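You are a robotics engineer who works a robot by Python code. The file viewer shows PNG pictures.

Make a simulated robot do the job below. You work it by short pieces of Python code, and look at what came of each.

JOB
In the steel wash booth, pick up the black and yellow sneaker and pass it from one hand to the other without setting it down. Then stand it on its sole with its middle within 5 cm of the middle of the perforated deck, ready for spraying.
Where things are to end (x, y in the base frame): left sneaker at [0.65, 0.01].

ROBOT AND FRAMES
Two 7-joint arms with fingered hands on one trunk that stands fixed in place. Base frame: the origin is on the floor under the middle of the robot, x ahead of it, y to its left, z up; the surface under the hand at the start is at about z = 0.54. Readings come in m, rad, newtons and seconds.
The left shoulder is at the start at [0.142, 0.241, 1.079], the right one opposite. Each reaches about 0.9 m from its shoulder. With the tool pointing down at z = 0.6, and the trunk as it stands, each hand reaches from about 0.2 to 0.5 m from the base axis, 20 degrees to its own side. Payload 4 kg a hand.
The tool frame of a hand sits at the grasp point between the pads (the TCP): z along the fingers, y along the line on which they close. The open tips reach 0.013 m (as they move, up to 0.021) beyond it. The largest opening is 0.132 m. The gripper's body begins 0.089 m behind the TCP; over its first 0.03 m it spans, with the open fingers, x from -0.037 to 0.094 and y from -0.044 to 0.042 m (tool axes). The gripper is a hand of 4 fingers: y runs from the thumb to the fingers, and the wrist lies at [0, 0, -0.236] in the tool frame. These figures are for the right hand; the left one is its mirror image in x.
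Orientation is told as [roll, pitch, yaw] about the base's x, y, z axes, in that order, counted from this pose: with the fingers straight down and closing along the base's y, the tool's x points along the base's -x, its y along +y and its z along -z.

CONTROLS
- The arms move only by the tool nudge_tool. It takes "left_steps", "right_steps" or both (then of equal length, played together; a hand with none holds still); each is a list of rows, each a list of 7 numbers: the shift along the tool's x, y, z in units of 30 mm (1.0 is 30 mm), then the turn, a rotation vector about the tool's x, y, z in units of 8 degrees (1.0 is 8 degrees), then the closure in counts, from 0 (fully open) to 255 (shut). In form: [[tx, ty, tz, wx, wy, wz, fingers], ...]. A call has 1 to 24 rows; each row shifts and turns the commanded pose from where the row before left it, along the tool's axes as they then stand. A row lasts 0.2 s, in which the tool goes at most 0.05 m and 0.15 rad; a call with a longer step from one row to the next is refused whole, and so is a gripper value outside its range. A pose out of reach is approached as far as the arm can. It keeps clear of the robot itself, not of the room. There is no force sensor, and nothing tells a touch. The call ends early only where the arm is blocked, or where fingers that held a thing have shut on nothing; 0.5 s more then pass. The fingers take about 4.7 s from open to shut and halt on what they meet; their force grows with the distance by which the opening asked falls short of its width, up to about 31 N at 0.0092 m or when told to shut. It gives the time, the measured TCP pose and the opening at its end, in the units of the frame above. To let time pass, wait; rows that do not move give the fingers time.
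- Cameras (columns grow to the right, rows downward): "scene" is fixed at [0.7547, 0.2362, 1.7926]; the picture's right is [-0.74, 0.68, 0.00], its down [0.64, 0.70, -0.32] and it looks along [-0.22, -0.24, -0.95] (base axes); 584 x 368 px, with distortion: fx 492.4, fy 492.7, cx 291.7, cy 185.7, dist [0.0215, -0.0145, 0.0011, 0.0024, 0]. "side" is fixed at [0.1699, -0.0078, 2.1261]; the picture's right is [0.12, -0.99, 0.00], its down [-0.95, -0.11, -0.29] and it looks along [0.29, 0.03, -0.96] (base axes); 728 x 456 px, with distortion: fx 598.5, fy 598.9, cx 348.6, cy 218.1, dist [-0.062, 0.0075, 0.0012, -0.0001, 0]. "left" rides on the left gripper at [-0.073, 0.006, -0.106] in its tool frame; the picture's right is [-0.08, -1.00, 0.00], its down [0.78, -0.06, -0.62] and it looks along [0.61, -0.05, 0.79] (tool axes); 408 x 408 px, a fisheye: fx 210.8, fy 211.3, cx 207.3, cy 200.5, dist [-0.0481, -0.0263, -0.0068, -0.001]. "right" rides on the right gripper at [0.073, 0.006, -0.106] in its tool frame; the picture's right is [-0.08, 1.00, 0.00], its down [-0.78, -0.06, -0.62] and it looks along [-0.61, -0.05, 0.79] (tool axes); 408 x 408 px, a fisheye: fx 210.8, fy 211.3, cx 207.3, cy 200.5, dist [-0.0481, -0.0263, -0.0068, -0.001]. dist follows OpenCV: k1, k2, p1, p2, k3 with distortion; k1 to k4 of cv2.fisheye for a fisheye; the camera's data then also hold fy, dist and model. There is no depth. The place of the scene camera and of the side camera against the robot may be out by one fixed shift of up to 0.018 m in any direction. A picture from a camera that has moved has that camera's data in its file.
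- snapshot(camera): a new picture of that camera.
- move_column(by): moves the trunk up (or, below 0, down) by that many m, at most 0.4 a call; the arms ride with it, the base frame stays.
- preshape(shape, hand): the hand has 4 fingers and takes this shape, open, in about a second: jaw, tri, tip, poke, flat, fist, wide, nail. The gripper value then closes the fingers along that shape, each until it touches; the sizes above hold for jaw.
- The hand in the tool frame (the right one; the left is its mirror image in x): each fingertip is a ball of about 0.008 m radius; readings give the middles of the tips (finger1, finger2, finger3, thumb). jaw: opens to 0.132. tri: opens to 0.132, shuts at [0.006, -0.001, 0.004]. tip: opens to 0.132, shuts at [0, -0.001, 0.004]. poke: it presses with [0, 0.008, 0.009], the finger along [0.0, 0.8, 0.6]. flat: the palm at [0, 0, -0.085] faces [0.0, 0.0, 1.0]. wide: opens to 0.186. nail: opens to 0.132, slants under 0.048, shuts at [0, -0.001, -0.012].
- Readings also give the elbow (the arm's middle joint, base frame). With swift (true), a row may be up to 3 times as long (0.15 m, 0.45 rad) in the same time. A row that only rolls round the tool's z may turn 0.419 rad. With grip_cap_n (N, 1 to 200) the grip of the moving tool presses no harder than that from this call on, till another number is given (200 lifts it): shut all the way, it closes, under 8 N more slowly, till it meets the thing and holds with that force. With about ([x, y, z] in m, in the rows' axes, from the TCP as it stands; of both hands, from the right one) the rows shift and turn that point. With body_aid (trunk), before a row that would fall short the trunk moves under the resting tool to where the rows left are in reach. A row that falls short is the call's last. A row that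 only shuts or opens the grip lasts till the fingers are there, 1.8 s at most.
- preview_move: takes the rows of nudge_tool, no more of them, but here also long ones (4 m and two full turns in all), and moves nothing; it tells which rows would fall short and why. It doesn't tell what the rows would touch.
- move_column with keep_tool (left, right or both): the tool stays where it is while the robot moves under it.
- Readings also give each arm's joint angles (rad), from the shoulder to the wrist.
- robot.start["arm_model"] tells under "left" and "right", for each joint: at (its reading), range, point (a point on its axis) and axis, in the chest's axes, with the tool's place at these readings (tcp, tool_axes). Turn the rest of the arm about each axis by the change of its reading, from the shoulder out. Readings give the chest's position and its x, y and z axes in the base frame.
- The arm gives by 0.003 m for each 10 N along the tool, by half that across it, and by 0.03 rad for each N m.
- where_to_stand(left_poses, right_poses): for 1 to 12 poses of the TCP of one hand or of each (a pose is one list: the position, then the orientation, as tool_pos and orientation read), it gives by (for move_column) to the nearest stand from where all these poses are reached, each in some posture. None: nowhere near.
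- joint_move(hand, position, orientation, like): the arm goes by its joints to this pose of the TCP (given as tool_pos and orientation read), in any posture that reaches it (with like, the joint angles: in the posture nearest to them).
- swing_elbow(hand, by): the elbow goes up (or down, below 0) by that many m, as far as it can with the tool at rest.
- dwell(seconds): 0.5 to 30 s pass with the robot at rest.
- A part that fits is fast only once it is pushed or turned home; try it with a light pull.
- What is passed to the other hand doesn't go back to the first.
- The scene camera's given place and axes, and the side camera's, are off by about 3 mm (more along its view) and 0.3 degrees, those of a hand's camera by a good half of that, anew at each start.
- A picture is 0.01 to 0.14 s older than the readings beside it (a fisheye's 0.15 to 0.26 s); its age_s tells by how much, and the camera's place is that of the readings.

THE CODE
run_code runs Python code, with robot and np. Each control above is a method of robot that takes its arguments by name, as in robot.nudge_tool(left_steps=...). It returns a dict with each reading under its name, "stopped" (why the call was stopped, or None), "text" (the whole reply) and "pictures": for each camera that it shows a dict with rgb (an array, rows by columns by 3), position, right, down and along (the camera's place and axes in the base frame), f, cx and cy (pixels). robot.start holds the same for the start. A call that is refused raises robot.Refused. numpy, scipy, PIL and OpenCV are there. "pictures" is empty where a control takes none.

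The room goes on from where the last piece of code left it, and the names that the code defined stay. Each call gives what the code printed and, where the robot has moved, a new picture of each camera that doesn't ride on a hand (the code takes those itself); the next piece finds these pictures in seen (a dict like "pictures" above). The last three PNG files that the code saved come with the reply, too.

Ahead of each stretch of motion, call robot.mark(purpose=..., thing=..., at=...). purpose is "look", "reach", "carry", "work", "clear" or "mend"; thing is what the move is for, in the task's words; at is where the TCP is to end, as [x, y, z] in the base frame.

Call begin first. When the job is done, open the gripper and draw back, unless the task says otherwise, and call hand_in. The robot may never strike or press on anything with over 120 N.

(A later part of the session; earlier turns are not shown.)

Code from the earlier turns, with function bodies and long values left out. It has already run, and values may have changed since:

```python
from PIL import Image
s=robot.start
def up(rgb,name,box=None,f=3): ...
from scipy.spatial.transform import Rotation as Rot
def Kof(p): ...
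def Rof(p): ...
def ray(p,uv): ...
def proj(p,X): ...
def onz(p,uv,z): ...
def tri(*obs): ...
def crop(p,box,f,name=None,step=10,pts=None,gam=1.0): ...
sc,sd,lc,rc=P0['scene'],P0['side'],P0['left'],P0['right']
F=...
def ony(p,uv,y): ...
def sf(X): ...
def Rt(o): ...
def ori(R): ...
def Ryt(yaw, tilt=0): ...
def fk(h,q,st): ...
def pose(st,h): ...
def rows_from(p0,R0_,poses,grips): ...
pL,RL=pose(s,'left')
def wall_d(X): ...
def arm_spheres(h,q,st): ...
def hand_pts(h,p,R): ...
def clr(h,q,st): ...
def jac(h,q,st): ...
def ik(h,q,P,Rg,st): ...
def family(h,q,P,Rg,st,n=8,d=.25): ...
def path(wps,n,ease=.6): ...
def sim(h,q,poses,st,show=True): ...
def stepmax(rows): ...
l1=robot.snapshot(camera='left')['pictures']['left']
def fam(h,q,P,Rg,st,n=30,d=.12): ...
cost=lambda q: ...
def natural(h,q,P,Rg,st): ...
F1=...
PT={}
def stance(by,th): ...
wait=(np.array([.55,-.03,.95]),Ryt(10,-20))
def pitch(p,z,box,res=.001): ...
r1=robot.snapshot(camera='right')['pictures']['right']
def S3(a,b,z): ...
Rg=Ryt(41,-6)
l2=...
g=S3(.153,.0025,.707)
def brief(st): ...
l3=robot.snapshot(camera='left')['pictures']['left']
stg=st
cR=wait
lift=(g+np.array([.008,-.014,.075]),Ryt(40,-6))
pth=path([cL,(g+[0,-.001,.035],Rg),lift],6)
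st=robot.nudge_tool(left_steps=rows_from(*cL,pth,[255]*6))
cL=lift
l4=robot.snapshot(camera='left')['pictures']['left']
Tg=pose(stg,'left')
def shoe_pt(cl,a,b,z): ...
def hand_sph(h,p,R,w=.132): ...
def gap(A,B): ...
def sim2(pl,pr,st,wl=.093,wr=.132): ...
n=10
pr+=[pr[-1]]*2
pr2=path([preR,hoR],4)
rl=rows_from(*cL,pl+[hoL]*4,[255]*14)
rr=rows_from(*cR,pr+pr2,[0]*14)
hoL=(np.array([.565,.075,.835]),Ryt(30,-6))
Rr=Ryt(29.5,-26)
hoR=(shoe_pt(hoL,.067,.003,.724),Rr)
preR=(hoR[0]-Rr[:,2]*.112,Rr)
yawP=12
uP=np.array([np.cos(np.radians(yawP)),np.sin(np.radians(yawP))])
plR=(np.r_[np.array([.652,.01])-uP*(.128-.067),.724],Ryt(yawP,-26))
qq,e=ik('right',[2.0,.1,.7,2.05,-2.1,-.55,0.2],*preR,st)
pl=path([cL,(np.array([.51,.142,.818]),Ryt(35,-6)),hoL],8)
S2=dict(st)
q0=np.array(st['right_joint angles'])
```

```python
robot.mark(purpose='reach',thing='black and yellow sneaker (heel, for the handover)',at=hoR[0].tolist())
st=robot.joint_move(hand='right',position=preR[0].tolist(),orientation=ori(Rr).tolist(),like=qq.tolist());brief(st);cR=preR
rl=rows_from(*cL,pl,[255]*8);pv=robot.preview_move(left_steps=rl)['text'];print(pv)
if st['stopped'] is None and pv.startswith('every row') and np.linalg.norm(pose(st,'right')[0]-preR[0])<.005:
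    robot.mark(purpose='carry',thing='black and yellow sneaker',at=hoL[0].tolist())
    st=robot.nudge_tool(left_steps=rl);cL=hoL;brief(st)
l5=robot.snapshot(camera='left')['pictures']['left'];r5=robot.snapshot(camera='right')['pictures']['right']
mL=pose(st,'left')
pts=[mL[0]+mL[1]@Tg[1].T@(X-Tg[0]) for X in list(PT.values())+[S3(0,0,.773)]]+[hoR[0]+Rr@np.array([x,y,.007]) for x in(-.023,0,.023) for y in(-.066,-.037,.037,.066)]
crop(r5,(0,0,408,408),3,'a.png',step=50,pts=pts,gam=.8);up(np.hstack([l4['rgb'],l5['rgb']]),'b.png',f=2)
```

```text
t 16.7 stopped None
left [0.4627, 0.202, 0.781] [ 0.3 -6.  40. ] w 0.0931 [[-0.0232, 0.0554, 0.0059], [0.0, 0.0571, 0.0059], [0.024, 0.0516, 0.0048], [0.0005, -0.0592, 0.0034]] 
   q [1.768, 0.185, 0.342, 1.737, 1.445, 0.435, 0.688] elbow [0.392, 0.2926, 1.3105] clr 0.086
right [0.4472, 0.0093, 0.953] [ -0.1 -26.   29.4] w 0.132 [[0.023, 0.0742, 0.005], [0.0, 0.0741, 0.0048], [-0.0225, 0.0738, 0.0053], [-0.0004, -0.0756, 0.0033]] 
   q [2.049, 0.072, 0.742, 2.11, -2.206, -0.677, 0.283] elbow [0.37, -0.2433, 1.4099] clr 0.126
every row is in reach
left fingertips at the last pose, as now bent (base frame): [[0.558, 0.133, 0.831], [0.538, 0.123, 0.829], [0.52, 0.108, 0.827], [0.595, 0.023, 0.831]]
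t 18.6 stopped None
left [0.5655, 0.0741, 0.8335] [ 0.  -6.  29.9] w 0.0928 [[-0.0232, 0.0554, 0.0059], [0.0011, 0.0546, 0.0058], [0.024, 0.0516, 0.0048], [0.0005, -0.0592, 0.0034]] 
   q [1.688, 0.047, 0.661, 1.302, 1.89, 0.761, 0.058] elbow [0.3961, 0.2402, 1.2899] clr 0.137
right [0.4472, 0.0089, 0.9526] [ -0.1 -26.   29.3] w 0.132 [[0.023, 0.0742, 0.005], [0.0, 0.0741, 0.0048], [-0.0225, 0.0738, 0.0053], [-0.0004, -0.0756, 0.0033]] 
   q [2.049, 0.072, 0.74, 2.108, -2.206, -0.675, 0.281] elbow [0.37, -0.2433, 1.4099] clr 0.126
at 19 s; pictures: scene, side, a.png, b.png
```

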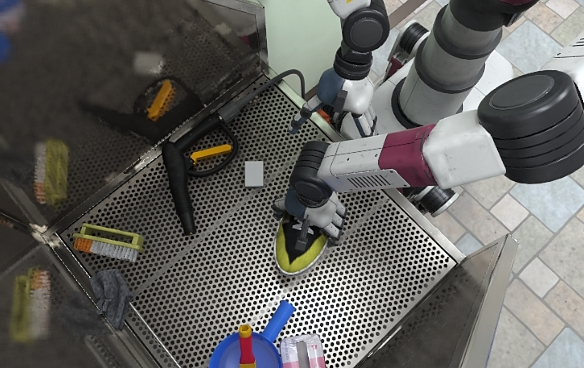

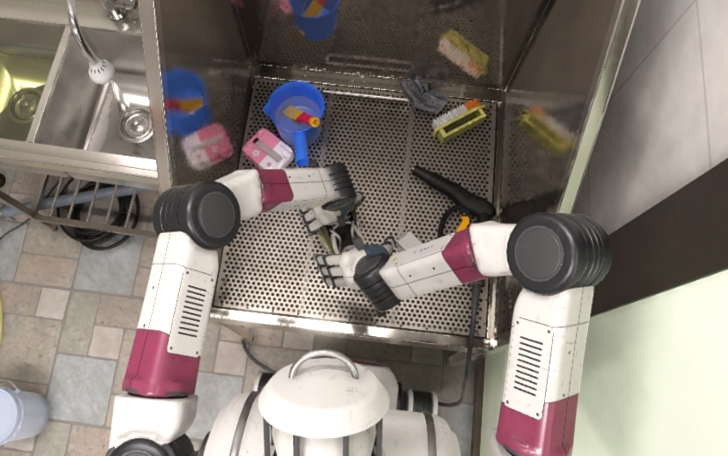

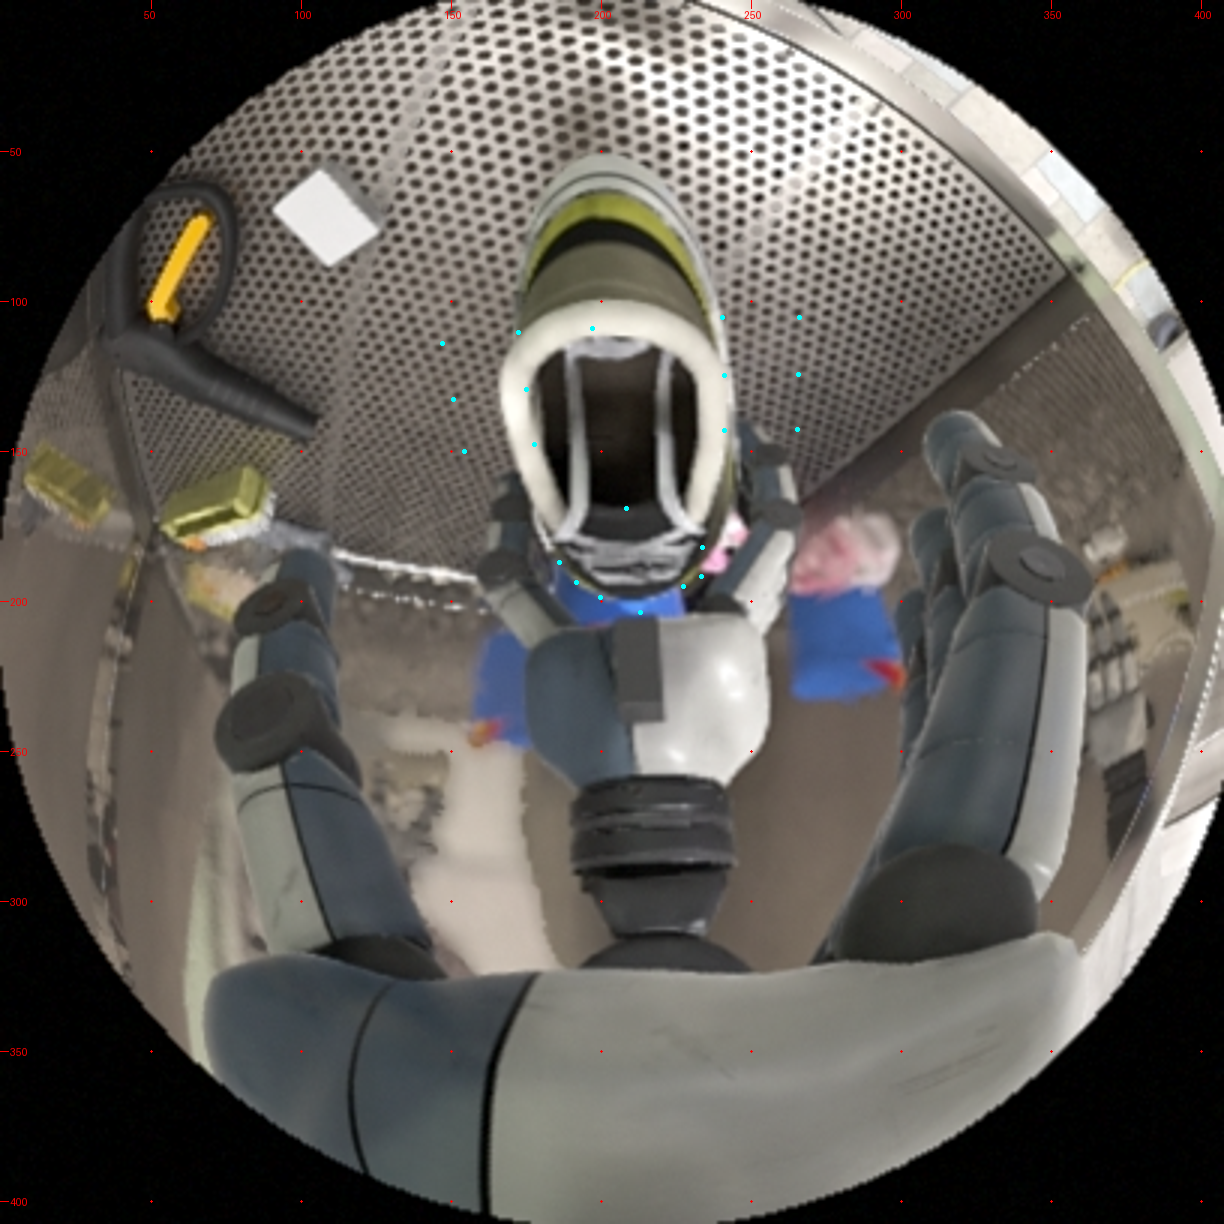

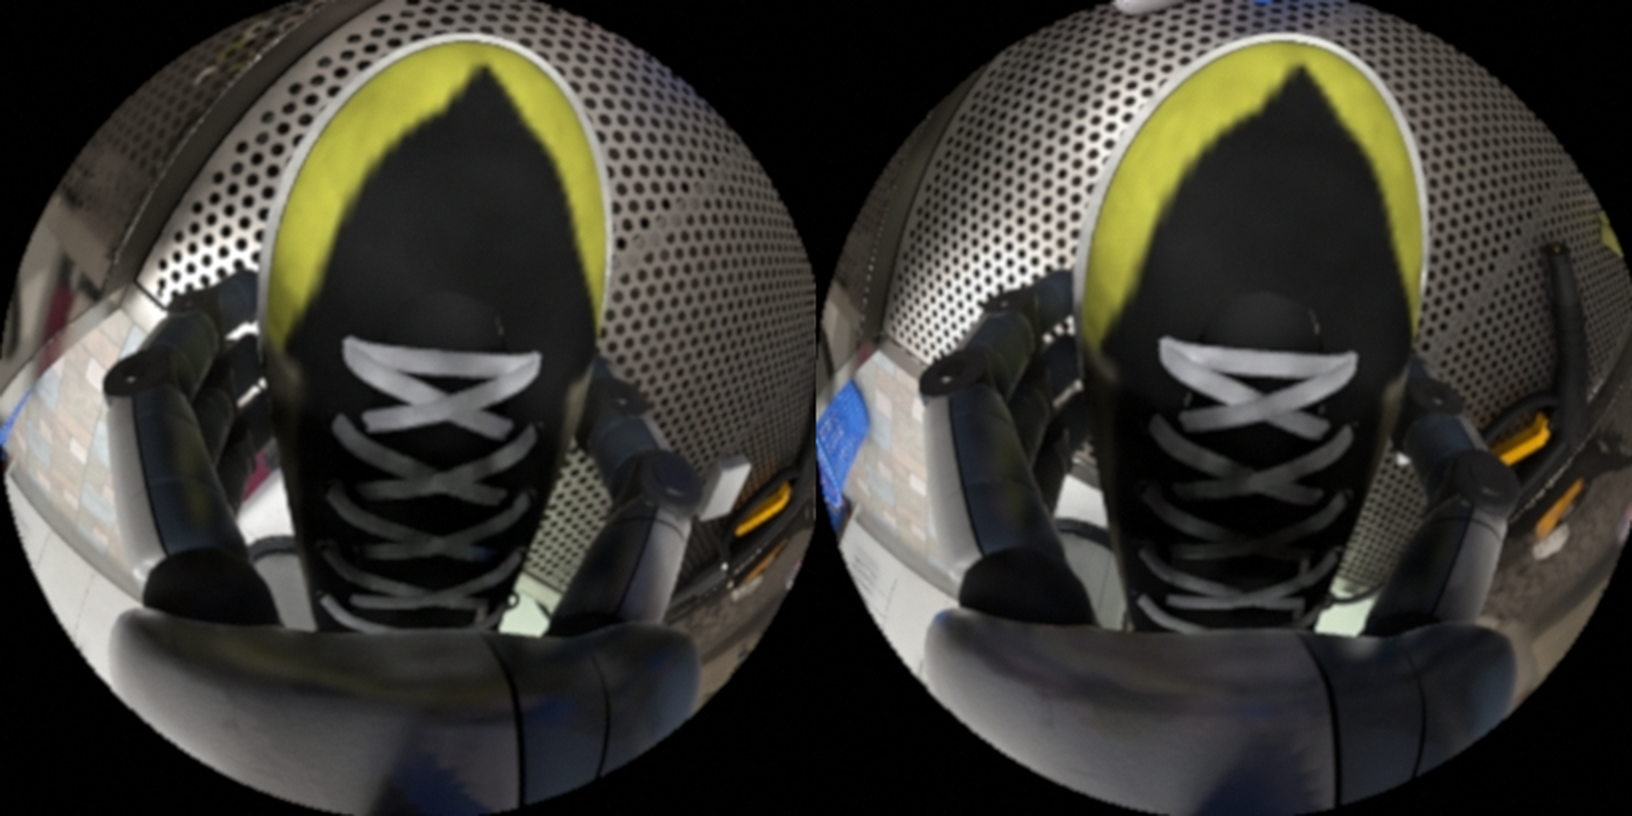

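```python
pR0,RR0=pose(s,'right')
ptsR=[pR0+RR0@np.array([x,0,z]) for x in(-.04,-.05,-.06,-.07) for z in(-.09,-.12)]
a=crop(sc,(155,140,215,200),12,pts=ptsR,gam=.6)
ptsL=[pL+RL@np.array([x,0,z]) for x in(.04,.05,.06,.07) for z in(-.09,-.12)]
b=crop(sd,(120,215,180,275),12,pts=ptsL,gam=.7)
Image.fromarray(np.hstack([np.array(a),np.array(b)])).save('a.png')
crop(r5,(150,150,280,280),8,'b.png',pts=[mL[0]+mL[1]@np.array([x,0,z]) for x in(.04,.05,.06,.07) for z in(-.09,-.12)],gam=.7)
```

```text
at 19 s; pictures: a.png, b.png
```

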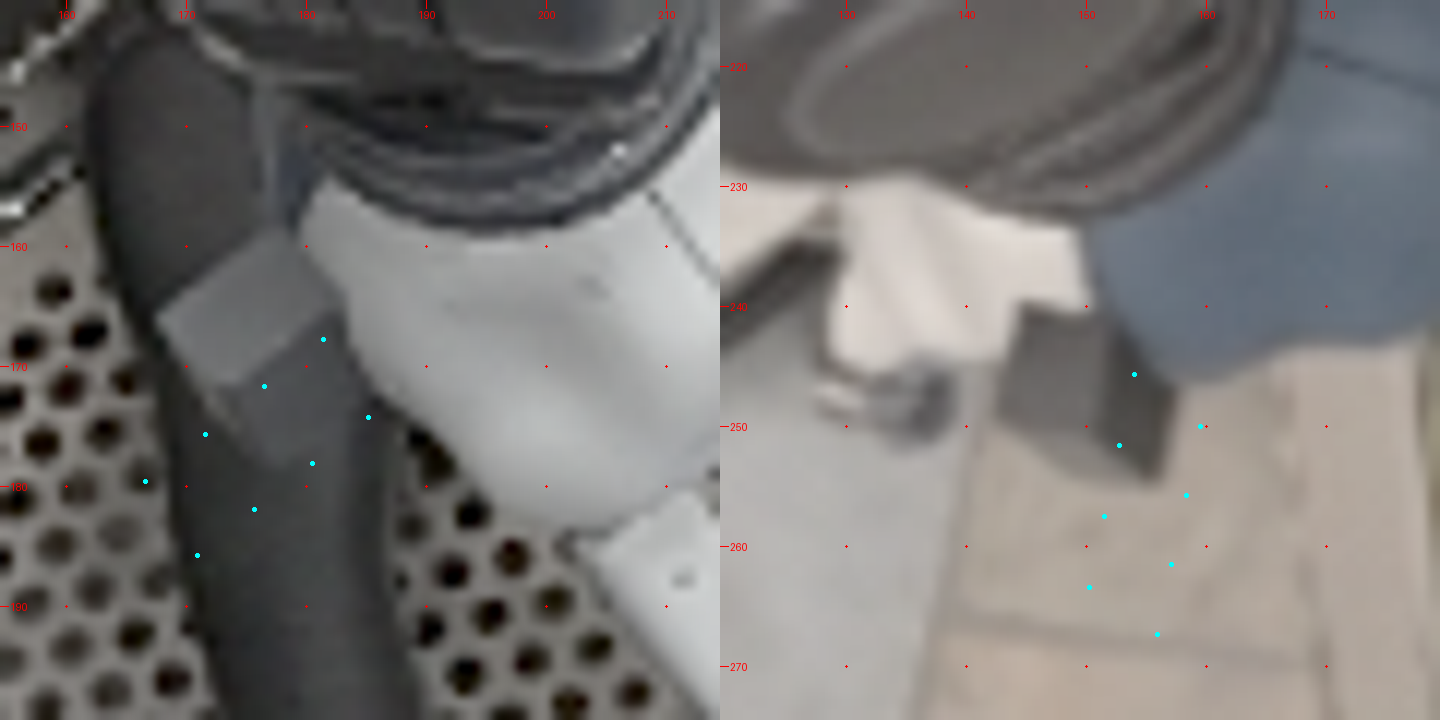

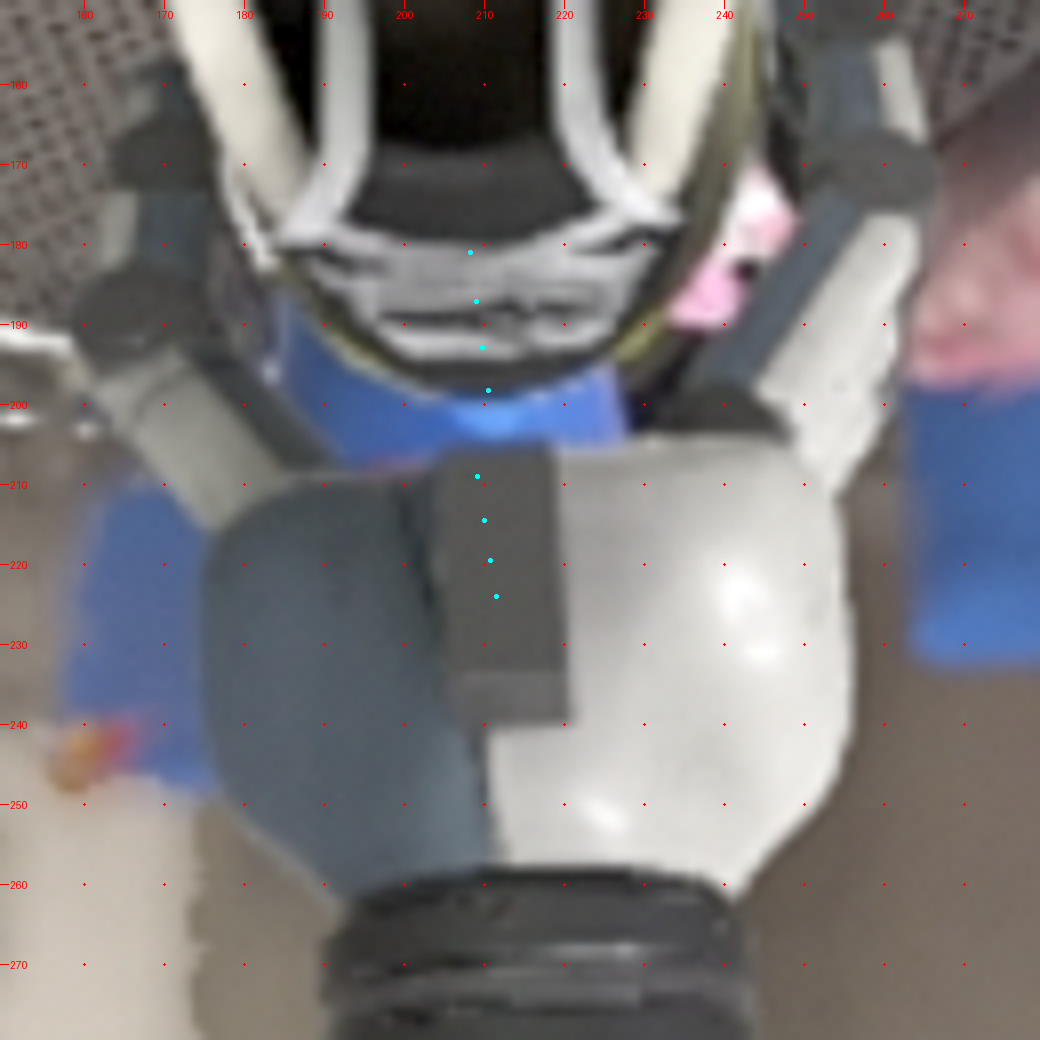

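```python
hoR=(shoe_pt(hoL,.067,.003,.722),Rr)
pth=path([cR,hoR],6);rr=rows_from(*cR,pth,[0,10,20,30,40,50])
pv=robot.preview_move(right_steps=rr)['text'];print(pv)
if pv.startswith('every row'):
    robot.mark(purpose='reach',thing='black and yellow sneaker (heel, for the handover)',at=hoR[0].tolist())
    st=robot.nudge_tool(right_steps=rr);cR=hoR;brief(st)
    if st['stopped'] is None and np.linalg.norm(pose(st,'right')[0]-hoR[0])<.004:
        st=robot.nudge_tool(right_steps=[[0,0,0,0,0,0,255]]);brief(st)
l6=robot.snapshot(camera='left')['pictures']['left'];r6=robot.snapshot(camera='right')['pictures']['right']
up(np.hstack([l6['rgb'],r6['rgb']]),'a.png',f=2);sth=st
```

```text
every row is in reach
right fingertips at the last pose, as now bent (base frame): [[0.437, 0.088, 0.837], [0.455, 0.098, 0.847], [0.473, 0.108, 0.857], [0.528, -0.032, 0.848]]
t 20.3 stopped None
left [0.5658, 0.0745, 0.8334] [-0.2 -6.1 30. ] w 0.0928 [[-0.0232, 0.0554, 0.0059], [0.0011, 0.0546, 0.0058], [0.024, 0.0516, 0.0048], [0.0005, -0.0592, 0.0034]] 
   q [1.689, 0.047, 0.66, 1.304, 1.888, 0.757, 0.059] elbow [0.3971, 0.2378, 1.2913] clr 0.137
right [0.4905, 0.0319, 0.8515] [ -0.2 -26.   29.3] w 0.11 [[0.0223, 0.0611, 0.0059], [0.0, 0.0614, 0.0059], [-0.0236, 0.0617, 0.0064], [-0.0004, -0.0634, 0.0048]] 
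   q [1.77, -0.033, 0.66, 1.775, -2.311, -0.609, 0.258] elbow [0.3938, -0.2094, 1.3139] clr 0.154
t 22.7 stopped None
left [0.5658, 0.0745, 0.8333] [-0.2 -6.1 30.1] w 0.093 [[-0.0232, 0.0554, 0.0059], [-0.0001, 0.0559, 0.0056], [0.024, 0.0516, 0.0048], [0.0005, -0.0592, 0.0034]] 
   q [1.689, 0.047, 0.66, 1.304, 1.888, 0.756, 0.061] elbow [0.3971, 0.2378, 1.2913] clr 0.137
right [0.4903, 0.0321, 0.8515] [  0.  -26.   29.3] w 0.0679 [[0.0224, 0.0392, 0.0049], [-0.0002, 0.0427, 0.0052], [-0.0226, 0.0415, 0.0055], [0.0005, -0.0457, 0.0029]] 
   q [1.77, -0.033, 0.66, 1.775, -2.313, -0.609, 0.258] elbow [0.3938, -0.2094, 1.3139] clr 0.154
at 23 s; pictures: scene, side, a.png
```

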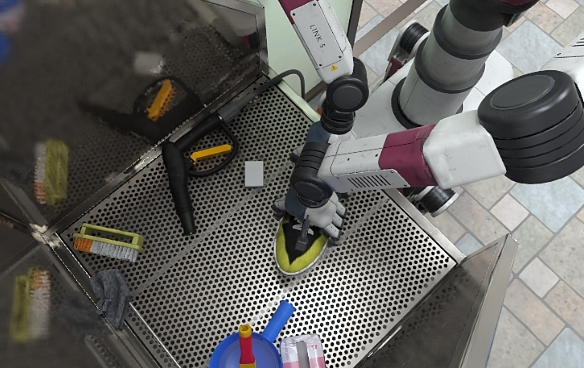

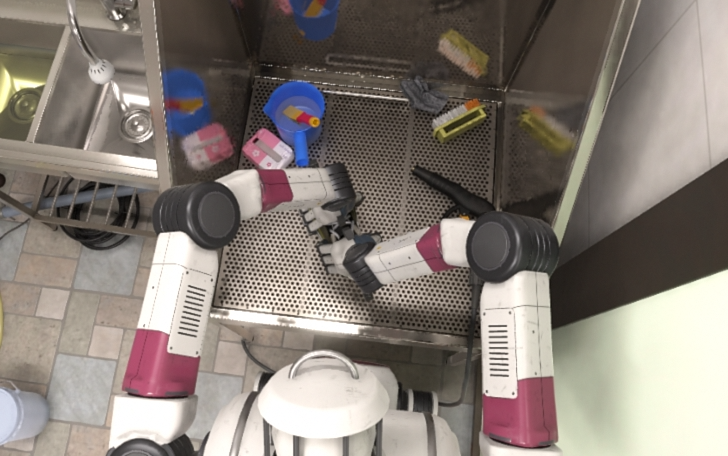

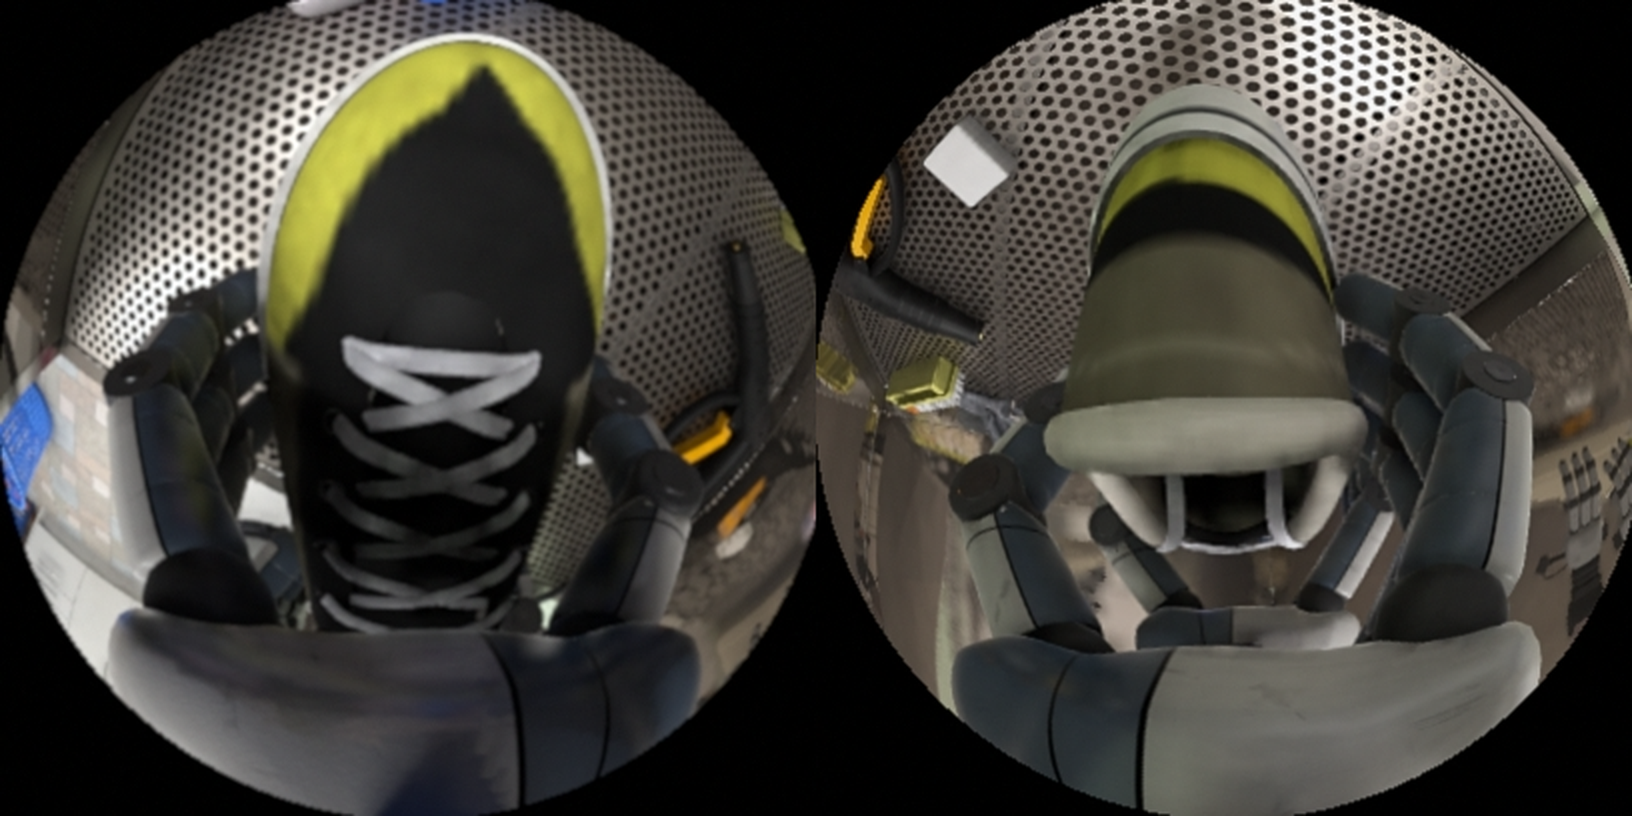

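```python
robot.mark(purpose='clear',thing='black and yellow sneaker',at=[.47,.2,1.0])
st=robot.nudge_tool(left_steps=[[0,0,0,0,0,0,0]]);brief(st)
l7=robot.snapshot(camera='left')['pictures']['left'];r7=robot.snapshot(camera='right')['pictures']['right']
up(np.hstack([l7['rgb'],r7['rgb']]),'a.png',f=2)
uh=np.array([np.cos(np.radians(30)),np.sin(np.radians(30)),0])
park=(np.array([.49,.205,1.0]),Ryt(30,-6))
pl=path([cL,(cL[0]+uh*.006+[0,0,.085],cL[1]),(np.array([.55,.135,.975]),cL[1]),park],10)
sim2(pl,[cR]*10,st,.132,.068);print([wall_d(hand_pts('left',*a)).min().round(3) for a in pl])
```

```text
t 24.1 stopped None
left [0.566, 0.0745, 0.8332] [-0.3 -5.9 29.9] w 0.131 [[-0.0227, 0.0744, 0.0057], [0.0005, 0.0739, 0.0046], [0.0231, 0.0744, 0.0047], [0.0001, -0.0759, 0.0026]] 
   q [1.688, 0.049, 0.661, 1.3, 1.892, 0.759, 0.054] elbow [0.3971, 0.2378, 1.2913] clr 0.136
right [0.4915, 0.0319, 0.8497] [  0.  -25.6  29.3] w 0.0678 [[0.0224, 0.0392, 0.0049], [-0.0002, 0.0427, 0.0052], [-0.0228, 0.0406, 0.0049], [0.0005, -0.0457, 0.0029]] 
   q [1.772, -0.038, 0.656, 1.77, -2.299, -0.602, 0.251] elbow [0.3893, -0.2103, 1.3178] clr 0.154
[0.567 0.075 0.852] [0.489 0.033 0.851] hands 0.027 arms 0.057 wall 0.138 0.154 [1.72 0.06 0.67 1.32 1.91 0.78 0.05] [ 1.77 -0.04  0.66  1.77 -2.31 -0.61  0.26] 
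[0.569 0.076 0.876] [0.489 0.033 0.851] hands 0.033 arms 0.064 wall 0.142 0.154 [1.77 0.08 0.69 1.35 1.92 0.81 0.04] [ 1.77 -0.04  0.66  1.77 -2.31 -0.61  0.26] 
[0.57  0.077 0.903] [0.489 0.033 0.851] hands 0.041 arms 0.074 wall 0.147 0.154 [1.83 0.1  0.71 1.39 1.95 0.84 0.03] [ 1.77 -0.04  0.66  1.77 -2.31 -0.61  0.26] 
[0.57  0.081 0.93 ] [0.489 0.033 0.851] hands 0.051 arms 0.08 wall 0.153 0.154 [1.88 0.12 0.73 1.44 1.96 0.87 0.02] [ 1.77 -0.04  0.66  1.77 -2.31 -0.61  0.26] 
[0.562 0.104 0.955] [0.489 0.033 0.851] hands 0.073 arms 0.09 wall 0.154 0.154 [1.96 0.19 0.72 1.53 1.96 0.88 0.01] [ 1.77 -0.04  0.66  1.77 -2.31 -0.61  0.26] 
[0.551 0.134 0.974] [0.489 0.033 0.851] hands 0.1 arms 0.099 wall 0.147 0.154 [2.03 0.27 0.7  1.63 1.95 0.87 0.01] [ 1.77 -0.04  0.66  1.77 -2.31 -0.61  0.26] 
[0.536 0.157 0.986] [0.489 0.033 0.851] hands 0.102 arms 0.106 wall 0.141 0.154 [2.08 0.34 0.67 1.72 1.93 0.86 0.02] [ 1.77 -0.04  0.66  1.77 -2.31 -0.61  0.26] 
[0.519 0.177 0.994] [0.489 0.033 0.851] hands 0.099 arms 0.114 wall 0.135 0.154 [2.14 0.4  0.64 1.81 1.9  0.85 0.03] [ 1.77 -0.04  0.66  1.77 -2.31 -0.61  0.26] 
[0.502 0.194 0.999] [0.489 0.033 0.851] hands 0.098 arms 0.121 wall 0.125 0.154 [2.18 0.44 0.61 1.89 1.87 0.84 0.05] [ 1.77 -0.04  0.66  1.77 -2.31 -0.61  0.26] 
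[0.49  0.205 1.   ] [0.489 0.033 0.851] hands 0.099 arms 0.126 wall 0.118 0.154 [2.21 0.48 0.58 1.95 1.85 0.83 0.07] [ 1.77 -0.04  0.66  1.77 -2.31 -0.61  0.26] 
[np.float64(0.18), np.float64(0.179), np.float64(0.178), np.float64(0.174), np.float64(0.151), np.float64(0.121), np.float64(0.098), np.float64(0.078), np.float64(0.061), np.float64(0.05)]
at 24 s; pictures: scene, side, a.png
```

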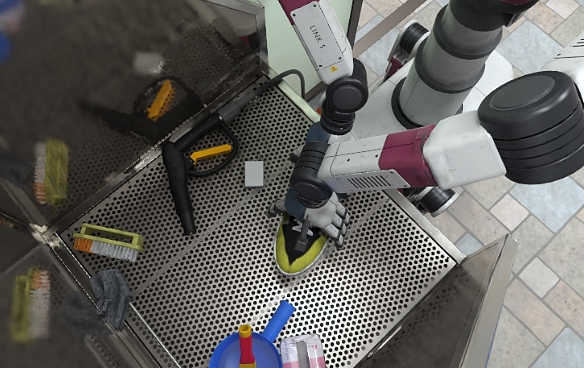

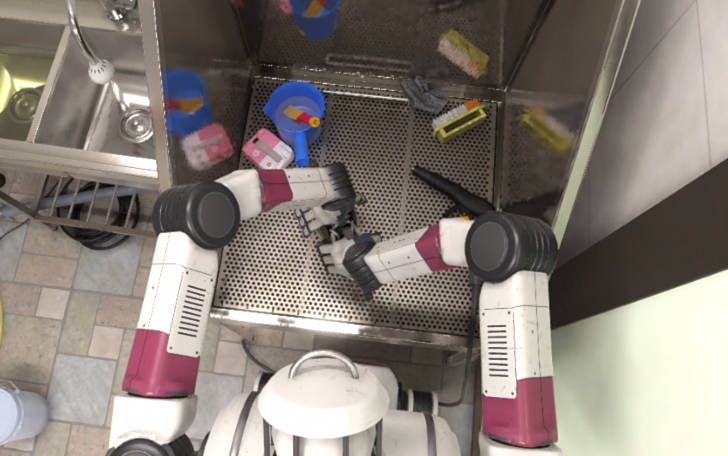

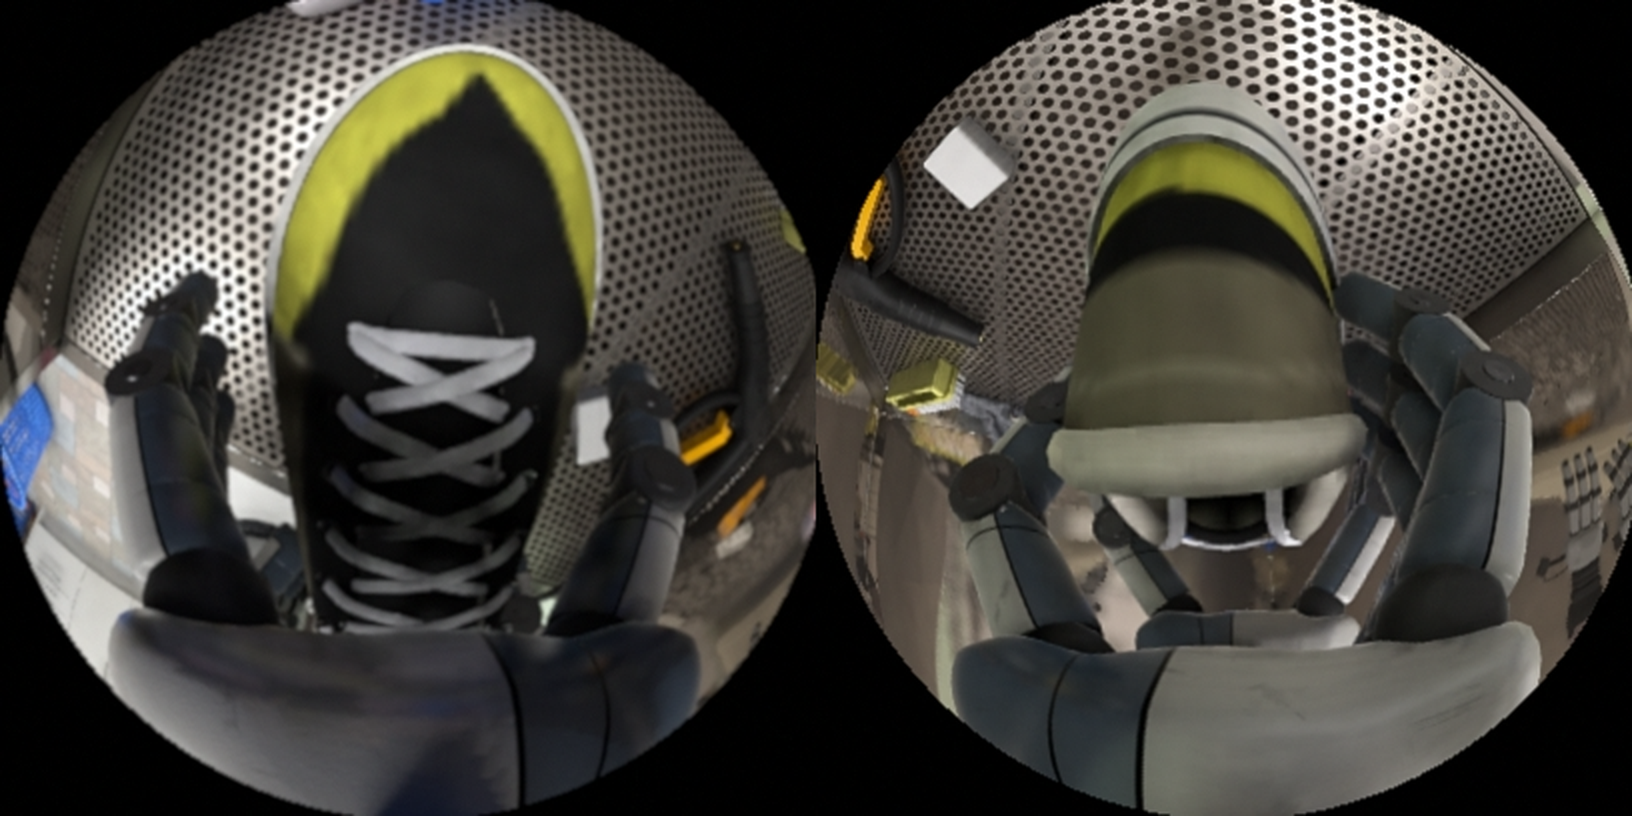

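```python
park=(np.array([.495,.19,.99]),Ryt(30,-6))
pl=path([cL,(cL[0]+uh*.006+[0,0,.085],cL[1]),(np.array([.55,.13,.97]),cL[1]),park],9)
rl=rows_from(*cL,pl,[0]*9);print(stepmax(rl));pv=robot.preview_move(left_steps=rl)['text'];print(pv)
if pv.startswith('every row'):
    robot.mark(purpose='clear',thing='black and yellow sneaker',at=park[0].tolist())
    st=robot.nudge_tool(left_steps=rl);cL=park;brief(st)
l8=robot.snapshot(camera='left')['pictures']['left'];r8=robot.snapshot(camera='right')['pictures']['right']
sc8=robot.snapshot(camera='scene')['pictures']['scene'];sd8=robot.snapshot(camera='side')['pictures']['side']
up(np.hstack([l8['rgb'],r8['rgb']]),'a.png',f=2)
Th=pose(sth,'left');ph={k:Th[0]+Th[1]@Tg[1].T@(X-Tg[0]) for k,X in PT.items()}
crop(sc8,(260,160,360,290),8,'b.png',pts=list(ph.values()),gam=.8);crop(sd8,(290,160,380,270),9,'c.png',pts=list(ph.values()),gam=.8)
```

```text
(np.float64(0.039), np.float64(0.0))
every row is in reach
left fingertips at the last pose, as now bent (base frame): [[0.48, 0.265, 0.987], [0.46, 0.253, 0.985], [0.44, 0.242, 0.983], [0.534, 0.123, 0.987]]
t 26.3 stopped None
left [0.4982, 0.1895, 0.9889] [-0.1 -6.  29.9] w 0.1315 [[-0.0227, 0.0744, 0.0057], [0.0005, 0.0739, 0.0046], [0.0231, 0.0744, 0.0047], [0.0001, -0.0759, 0.0026]] 
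   q [2.176, 0.421, 0.593, 1.908, 1.859, 0.806, 0.082] elbow [0.3323, 0.3658, 1.4342] clr 0.128
right [0.4914, 0.032, 0.8498] [  0.  -25.6  29.3] w 0.0678 [[0.0224, 0.0392, 0.0049], [-0.0002, 0.0427, 0.0052], [-0.0228, 0.0406, 0.0049], [0.0005, -0.0457, 0.0029]] 
   q [1.772, -0.038, 0.656, 1.77, -2.299, -0.602, 0.251] elbow [0.3893, -0.2103, 1.3178] clr 0.154
at 26 s; pictures: scene, side, a.png, b.png, c.png
```

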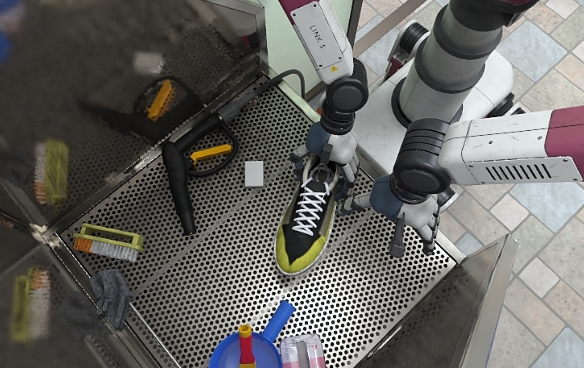

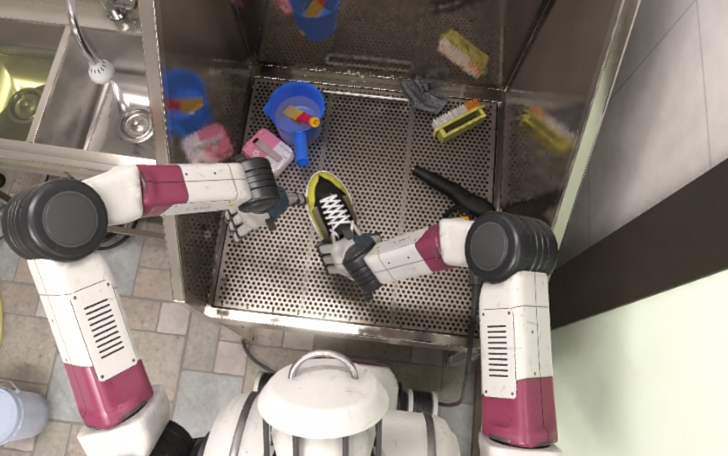

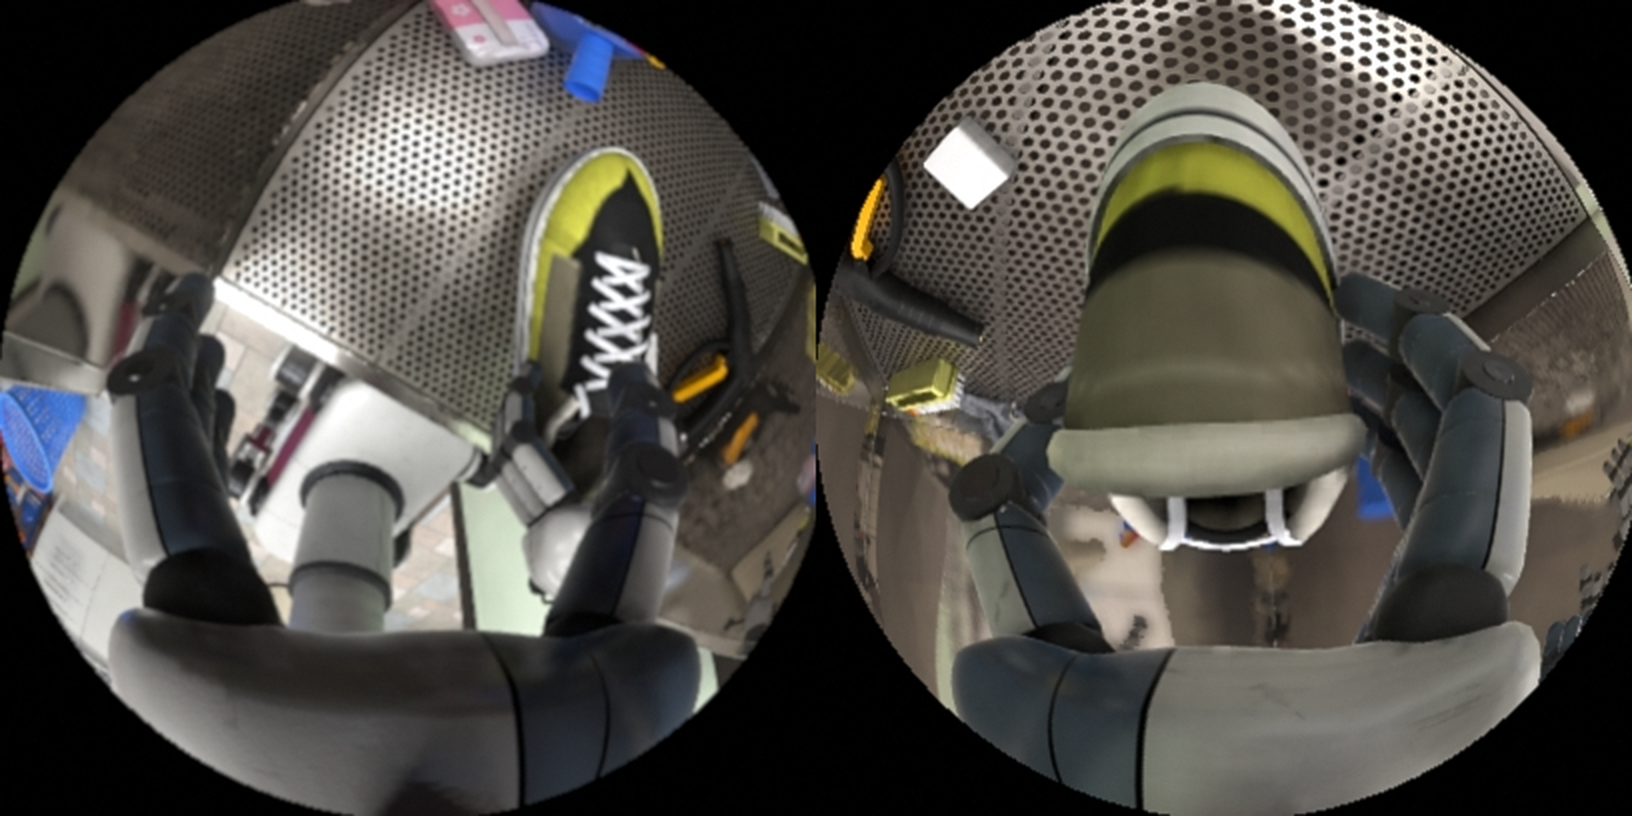

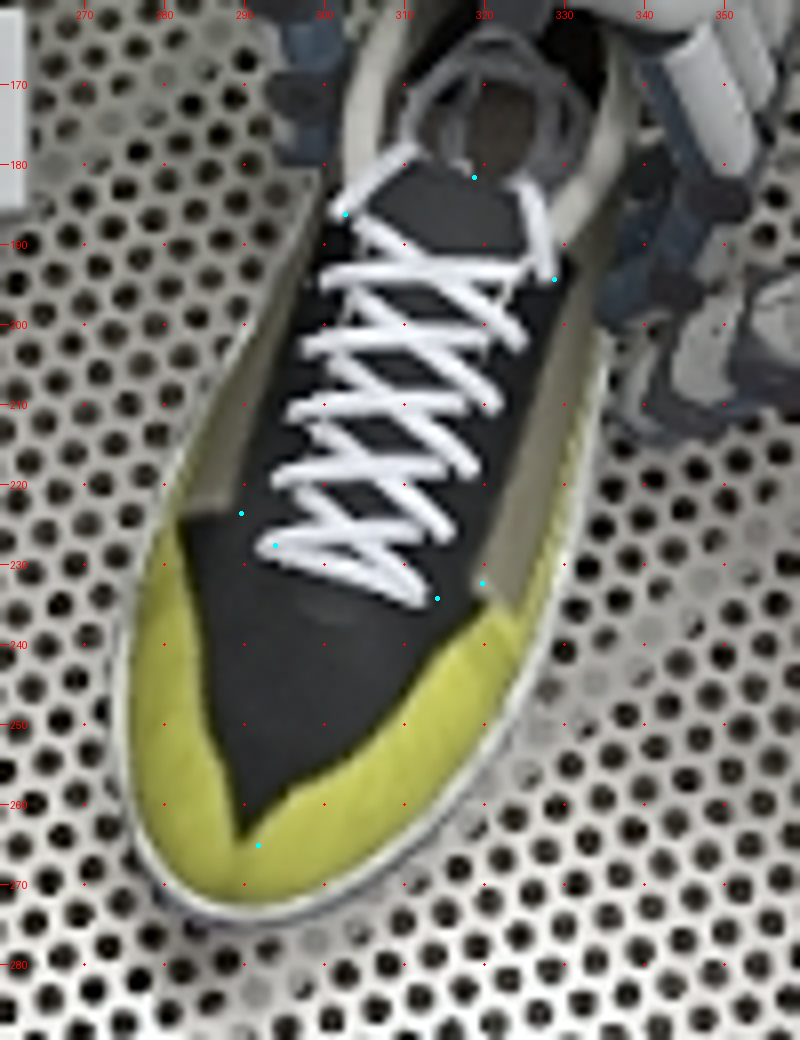

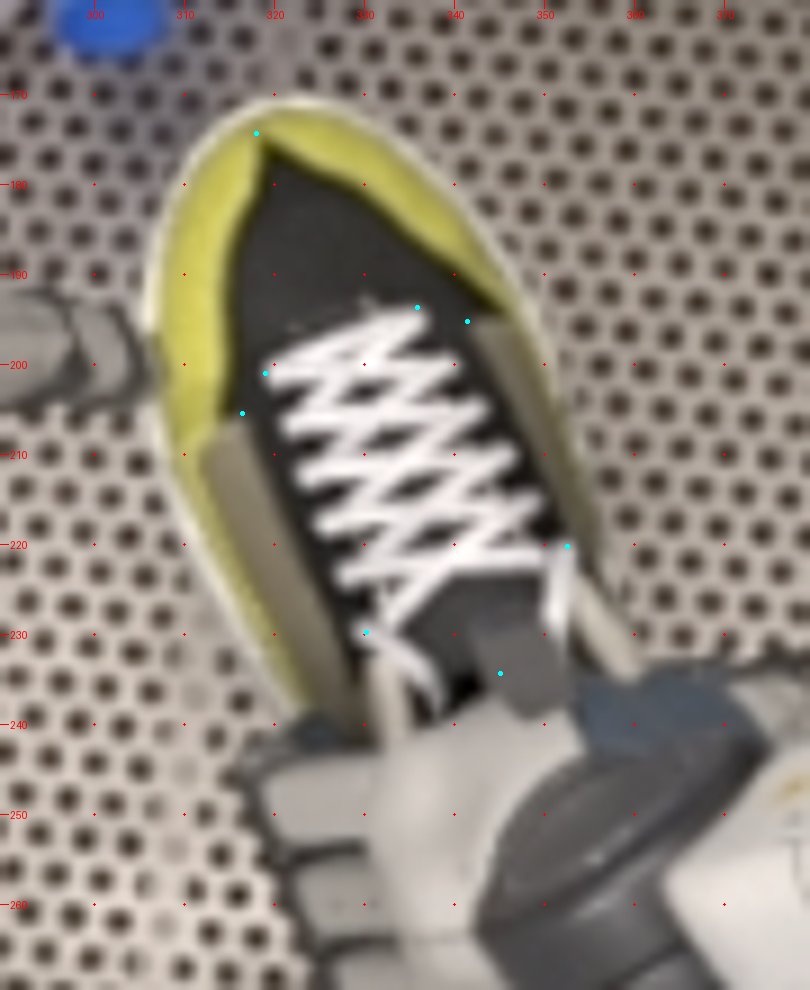

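```python
o2={'vtip':(220.5,45.5),'lace0_L':(186.5,109),'lace0_R':(234.5,112.5)}
o3={'vtip':(239,31),'lace0_L':(169,169),'lace0_R':(265,177)}
o7={'vtip':(240,36),'lace0_L':(175,163),'lace0_R':(266,171)}
o6={'vtip':(242.3,32),'lace0_L':(172.5,170.5),'lace0_R':(268.5,178)}
o8={'vtip':((289.3,264.8),(319,175),(315,84.5)),'lace0_L':((312.5,234.5),(319.5,201),(298,126.5)),'lace0_R':((292,227.5),(336,194),(324,131))}
for k in o2:
    X,e=tri((lc,F[k][2]),(l1,F1[k]),(l2,o2[k]),(l3,o3[k]),(r1,{'vtip':(361,94.5),'lace0_L':(366,73.5),'lace0_R':(353.5,74)}[k]))
    Xh=Th[0]+Th[1]@Tg[1].T@(X-Tg[0])
    Y,e2=tri((sc8,o8[k][0]),(sd8,o8[k][1]),(l8,o8[k][2]),(l7,o7[k]))
    print(k,X,e,'now',Y,e2,'change',(Y-Xh).round(4),'l6 resid',(proj(l6,Xh)[0]-o6[k]).round(1))
# pitch from the heel collar in the right camera
mR=pose(sth,'right');Xh=Th[0]+Th[1]@Tg[1].T@(S3(.002,0,.770)-Tg[0])
for a in(0,2,3,4):
    piv=mR[0]+mR[1][:,2]*.004;print(a,proj(r6,piv+Rot.from_rotvec(mR[1][:,1]*np.radians(a)).apply(Xh-piv))[0].round(1))
print('observed collar rows',435/2,458/2)
```

```text
vtip [0.5246 0.2717 0.7267] [0.0008, 0.001, 0.0018, 0.0031, 0.0028] now [0.6471 0.1137 0.8444] [0.0019, 0.004, 0.0033, 0.0021] change [ 0.0016 -0.0022 -0.0099] l6 resid [-8.4 -1.1]
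lace0_L [0.4605 0.2472 0.7428] [0.0014, 0.0013, 0.0023, 0.0019, 0.0013] now [0.5785 0.1036 0.8638] [0.0027, 0.0037, 0.0038, 0.0024] change [ 0.0005 -0.0003 -0.0065] l6 resid [-5.7  0.2]
lace0_R [0.4863 0.2165 0.7431] [0.0018, 0.0014, 0.002, 0.0016, 0.0025] now [0.5992 0.0691 0.8661] [0.0046, 0.0029, 0.0044, 0.0016] change [ 0.0017  0.0002 -0.0044] l6 resid [-5.6  0.8]
0 [180.1 218.3]
2 [181.3 229.5]
3 [182.  234.9]
4 [182.6 240.2]
observed collar rows 217.5 229.0
at 26 s; pictures: none, as the robot has not moved
```

```python
Rp=Ryt(12,-28.6)
plR=(np.r_[np.array([.652,.011])-uP*(.128-.068),.7228],Rp)
pr=path([cR,(np.array([.552,.010,.828]),Ryt(18,-27.8)),(plR[0]+[-.002,0,.04],Rp),(plR[0]+[0,0,.008],Rp)],11,.75)+[(plR[0]+[0,0,.0035],Rp),plR]
outl=[(.0,0),(.03,.035),(.1,.045),(.18,.052),(.215,.046),(.245,.03),(.262,0),(.24,-.034),(.2,-.047),(.15,-.046),(.03,-.03)]
loc=np.array([hoR[1].T@(shoe_pt(hoL,a,b,z)-hoR[0]) for a,b in outl for z in(.672,.71)])
obs={'handle':[.695,.163,.79],'nozzle':[.747,-.11,.69],'sponge':[.55,-.088,.70],'dipper':[.80,.12,.72]}
for k,o in obs.items():print(k,min(np.linalg.norm(loc@R.T+p-o,axis=1).min() for p,R in pr).round(3))
sim2([cL]*len(pr),pr,st,.132,.068)
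rr=rows_from(*cR,pr,[255]*len(pr));print(stepmax(rr));pv=robot.preview_move(right_steps=rr)['text'];print(pv)
if pv.startswith('every row'):
    robot.mark(purpose='carry',thing='black and yellow sneaker',at=plR[0].tolist())
    st=robot.nudge_tool(right_steps=rr);cR=plR;brief(st)
l9=robot.snapshot(camera='left')['pictures']['left'];r9=robot.snapshot(camera='right')['pictures']['right']
up(np.hstack([l9['rgb'],r9['rgb']]),'a.png',f=2)
```

```text
handle 0.049
nozzle 0.09
sponge 0.05
dipper 0.068
[0.495 0.19  0.99 ] [0.496 0.03  0.851] hands 0.086 arms 0.111 wall 0.129 0.154 [2.18 0.42 0.59 1.91 1.86 0.8  0.09] [ 1.77 -0.03  0.66  1.76 -2.3  -0.6   0.26] 
[0.495 0.19  0.99 ] [0.508 0.026 0.849] hands 0.082 arms 0.11 wall 0.129 0.154 [2.18 0.42 0.59 1.91 1.86 0.8  0.09] [ 1.76 -0.03  0.65  1.73 -2.29 -0.6   0.26] 
[0.495 0.19  0.99 ] [0.522 0.02  0.844] hands 0.08 arms 0.109 wall 0.129 0.152 [2.18 0.42 0.59 1.91 1.86 0.8  0.09] [ 1.74 -0.03  0.64  1.68 -2.27 -0.59  0.26] 
[0.495 0.19  0.99 ] [0.538 0.015 0.837] hands 0.08 arms 0.106 wall 0.129 0.147 [2.18 0.42 0.59 1.91 1.86 0.8  0.09] [ 1.72 -0.03  0.64  1.63 -2.25 -0.59  0.27] 
[0.495 0.19  0.99 ] [0.553 0.01  0.828] hands 0.083 arms 0.101 wall 0.129 0.141 [2.18 0.42 0.59 1.91 1.86 0.8  0.09] [ 1.69 -0.03  0.63  1.56 -2.24 -0.59  0.28] 
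[0.495 0.19  0.99 ] [0.568 0.005 0.813] hands 0.092 arms 0.097 wall 0.129 0.135 [2.18 0.42 0.59 1.91 1.86 0.8  0.09] [ 1.64 -0.04  0.61  1.48 -2.22 -0.57  0.26] 
[0.495 0.19  0.99 ] [0.581 0.001 0.793] hands 0.105 arms 0.096 wall 0.129 0.128 [2.18 0.42 0.59 1.91 1.86 0.8  0.09] [ 1.59 -0.06  0.6   1.39 -2.2  -0.55  0.25] 
[0.495 0.19  0.99 ] [ 0.589 -0.001  0.773] hands 0.114 arms 0.095 wall 0.129 0.123 [2.18 0.42 0.59 1.91 1.86 0.8  0.09] [ 1.53 -0.08  0.59  1.3  -2.19 -0.54  0.24] 
[0.495 0.19  0.99 ] [ 0.592 -0.001  0.755] hands 0.122 arms 0.095 wall 0.129 0.12 [2.18 0.42 0.59 1.91 1.86 0.8  0.09] [ 1.47 -0.09  0.58  1.23 -2.19 -0.53  0.23] 
[0.495 0.19  0.99 ] [ 0.593 -0.001  0.74 ] hands 0.131 arms 0.098 wall 0.129 0.118 [2.18 0.42 0.59 1.91 1.86 0.8  0.09] [ 1.43 -0.1   0.57  1.17 -2.19 -0.51  0.22] 
[0.495 0.19  0.99 ] [ 0.593 -0.001  0.731] hands 0.136 arms 0.1 wall 0.129 0.117 [2.18 0.42 0.59 1.91 1.86 0.8  0.09] [ 1.41 -0.11  0.56  1.14 -2.19 -0.5   0.21] 
[0.495 0.19  0.99 ] [ 0.593 -0.001  0.726] hands 0.139 arms 0.102 wall 0.129 0.116 [2.18 0.42 0.59 1.91 1.86 0.8  0.09] [ 1.39 -0.11  0.56  1.12 -2.19 -0.49  0.21] 
[0.495 0.19  0.99 ] [ 0.593 -0.001  0.723] hands 0.141 arms 0.103 wall 0.129 0.116 [2.18 0.42 0.59 1.91 1.86 0.8  0.09] [ 1.38 -0.12  0.56  1.11 -2.19 -0.49  0.21] 
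(np.float64(0.024), np.float64(0.056))
every row is in reach
right fingertips at the last pose, as now bent (base frame): [[0.567, 0.034, 0.708], [0.587, 0.04, 0.719], [0.607, 0.043, 0.73], [0.604, -0.045, 0.72]]
t 29.1 stopped None
left [0.4982, 0.1891, 0.989] [ 0.2 -6.  30.1] w 0.1315 [[-0.0227, 0.0744, 0.0057], [0.0005, 0.0739, 0.0046], [0.0231, 0.0744, 0.0047], [0.0001, -0.0759, 0.0026]] 
   q [2.176, 0.419, 0.595, 1.904, 1.866, 0.812, 0.079] elbow [0.3304, 0.3638, 1.4348] clr 0.128
right [0.5923, -0.0013, 0.7235] [ -0.2 -28.5  12.3] w 0.0678 [[0.0224, 0.0392, 0.0049], [-0.0002, 0.0427, 0.0052], [-0.0228, 0.0406, 0.0049], [0.0005, -0.0457, 0.0029]] 
   q [1.389, -0.112, 0.562, 1.119, -2.182, -0.497, 0.199] elbow [0.3781, -0.185, 1.1842] clr 0.115
at 29 s; pictures: scene, side, a.png
```

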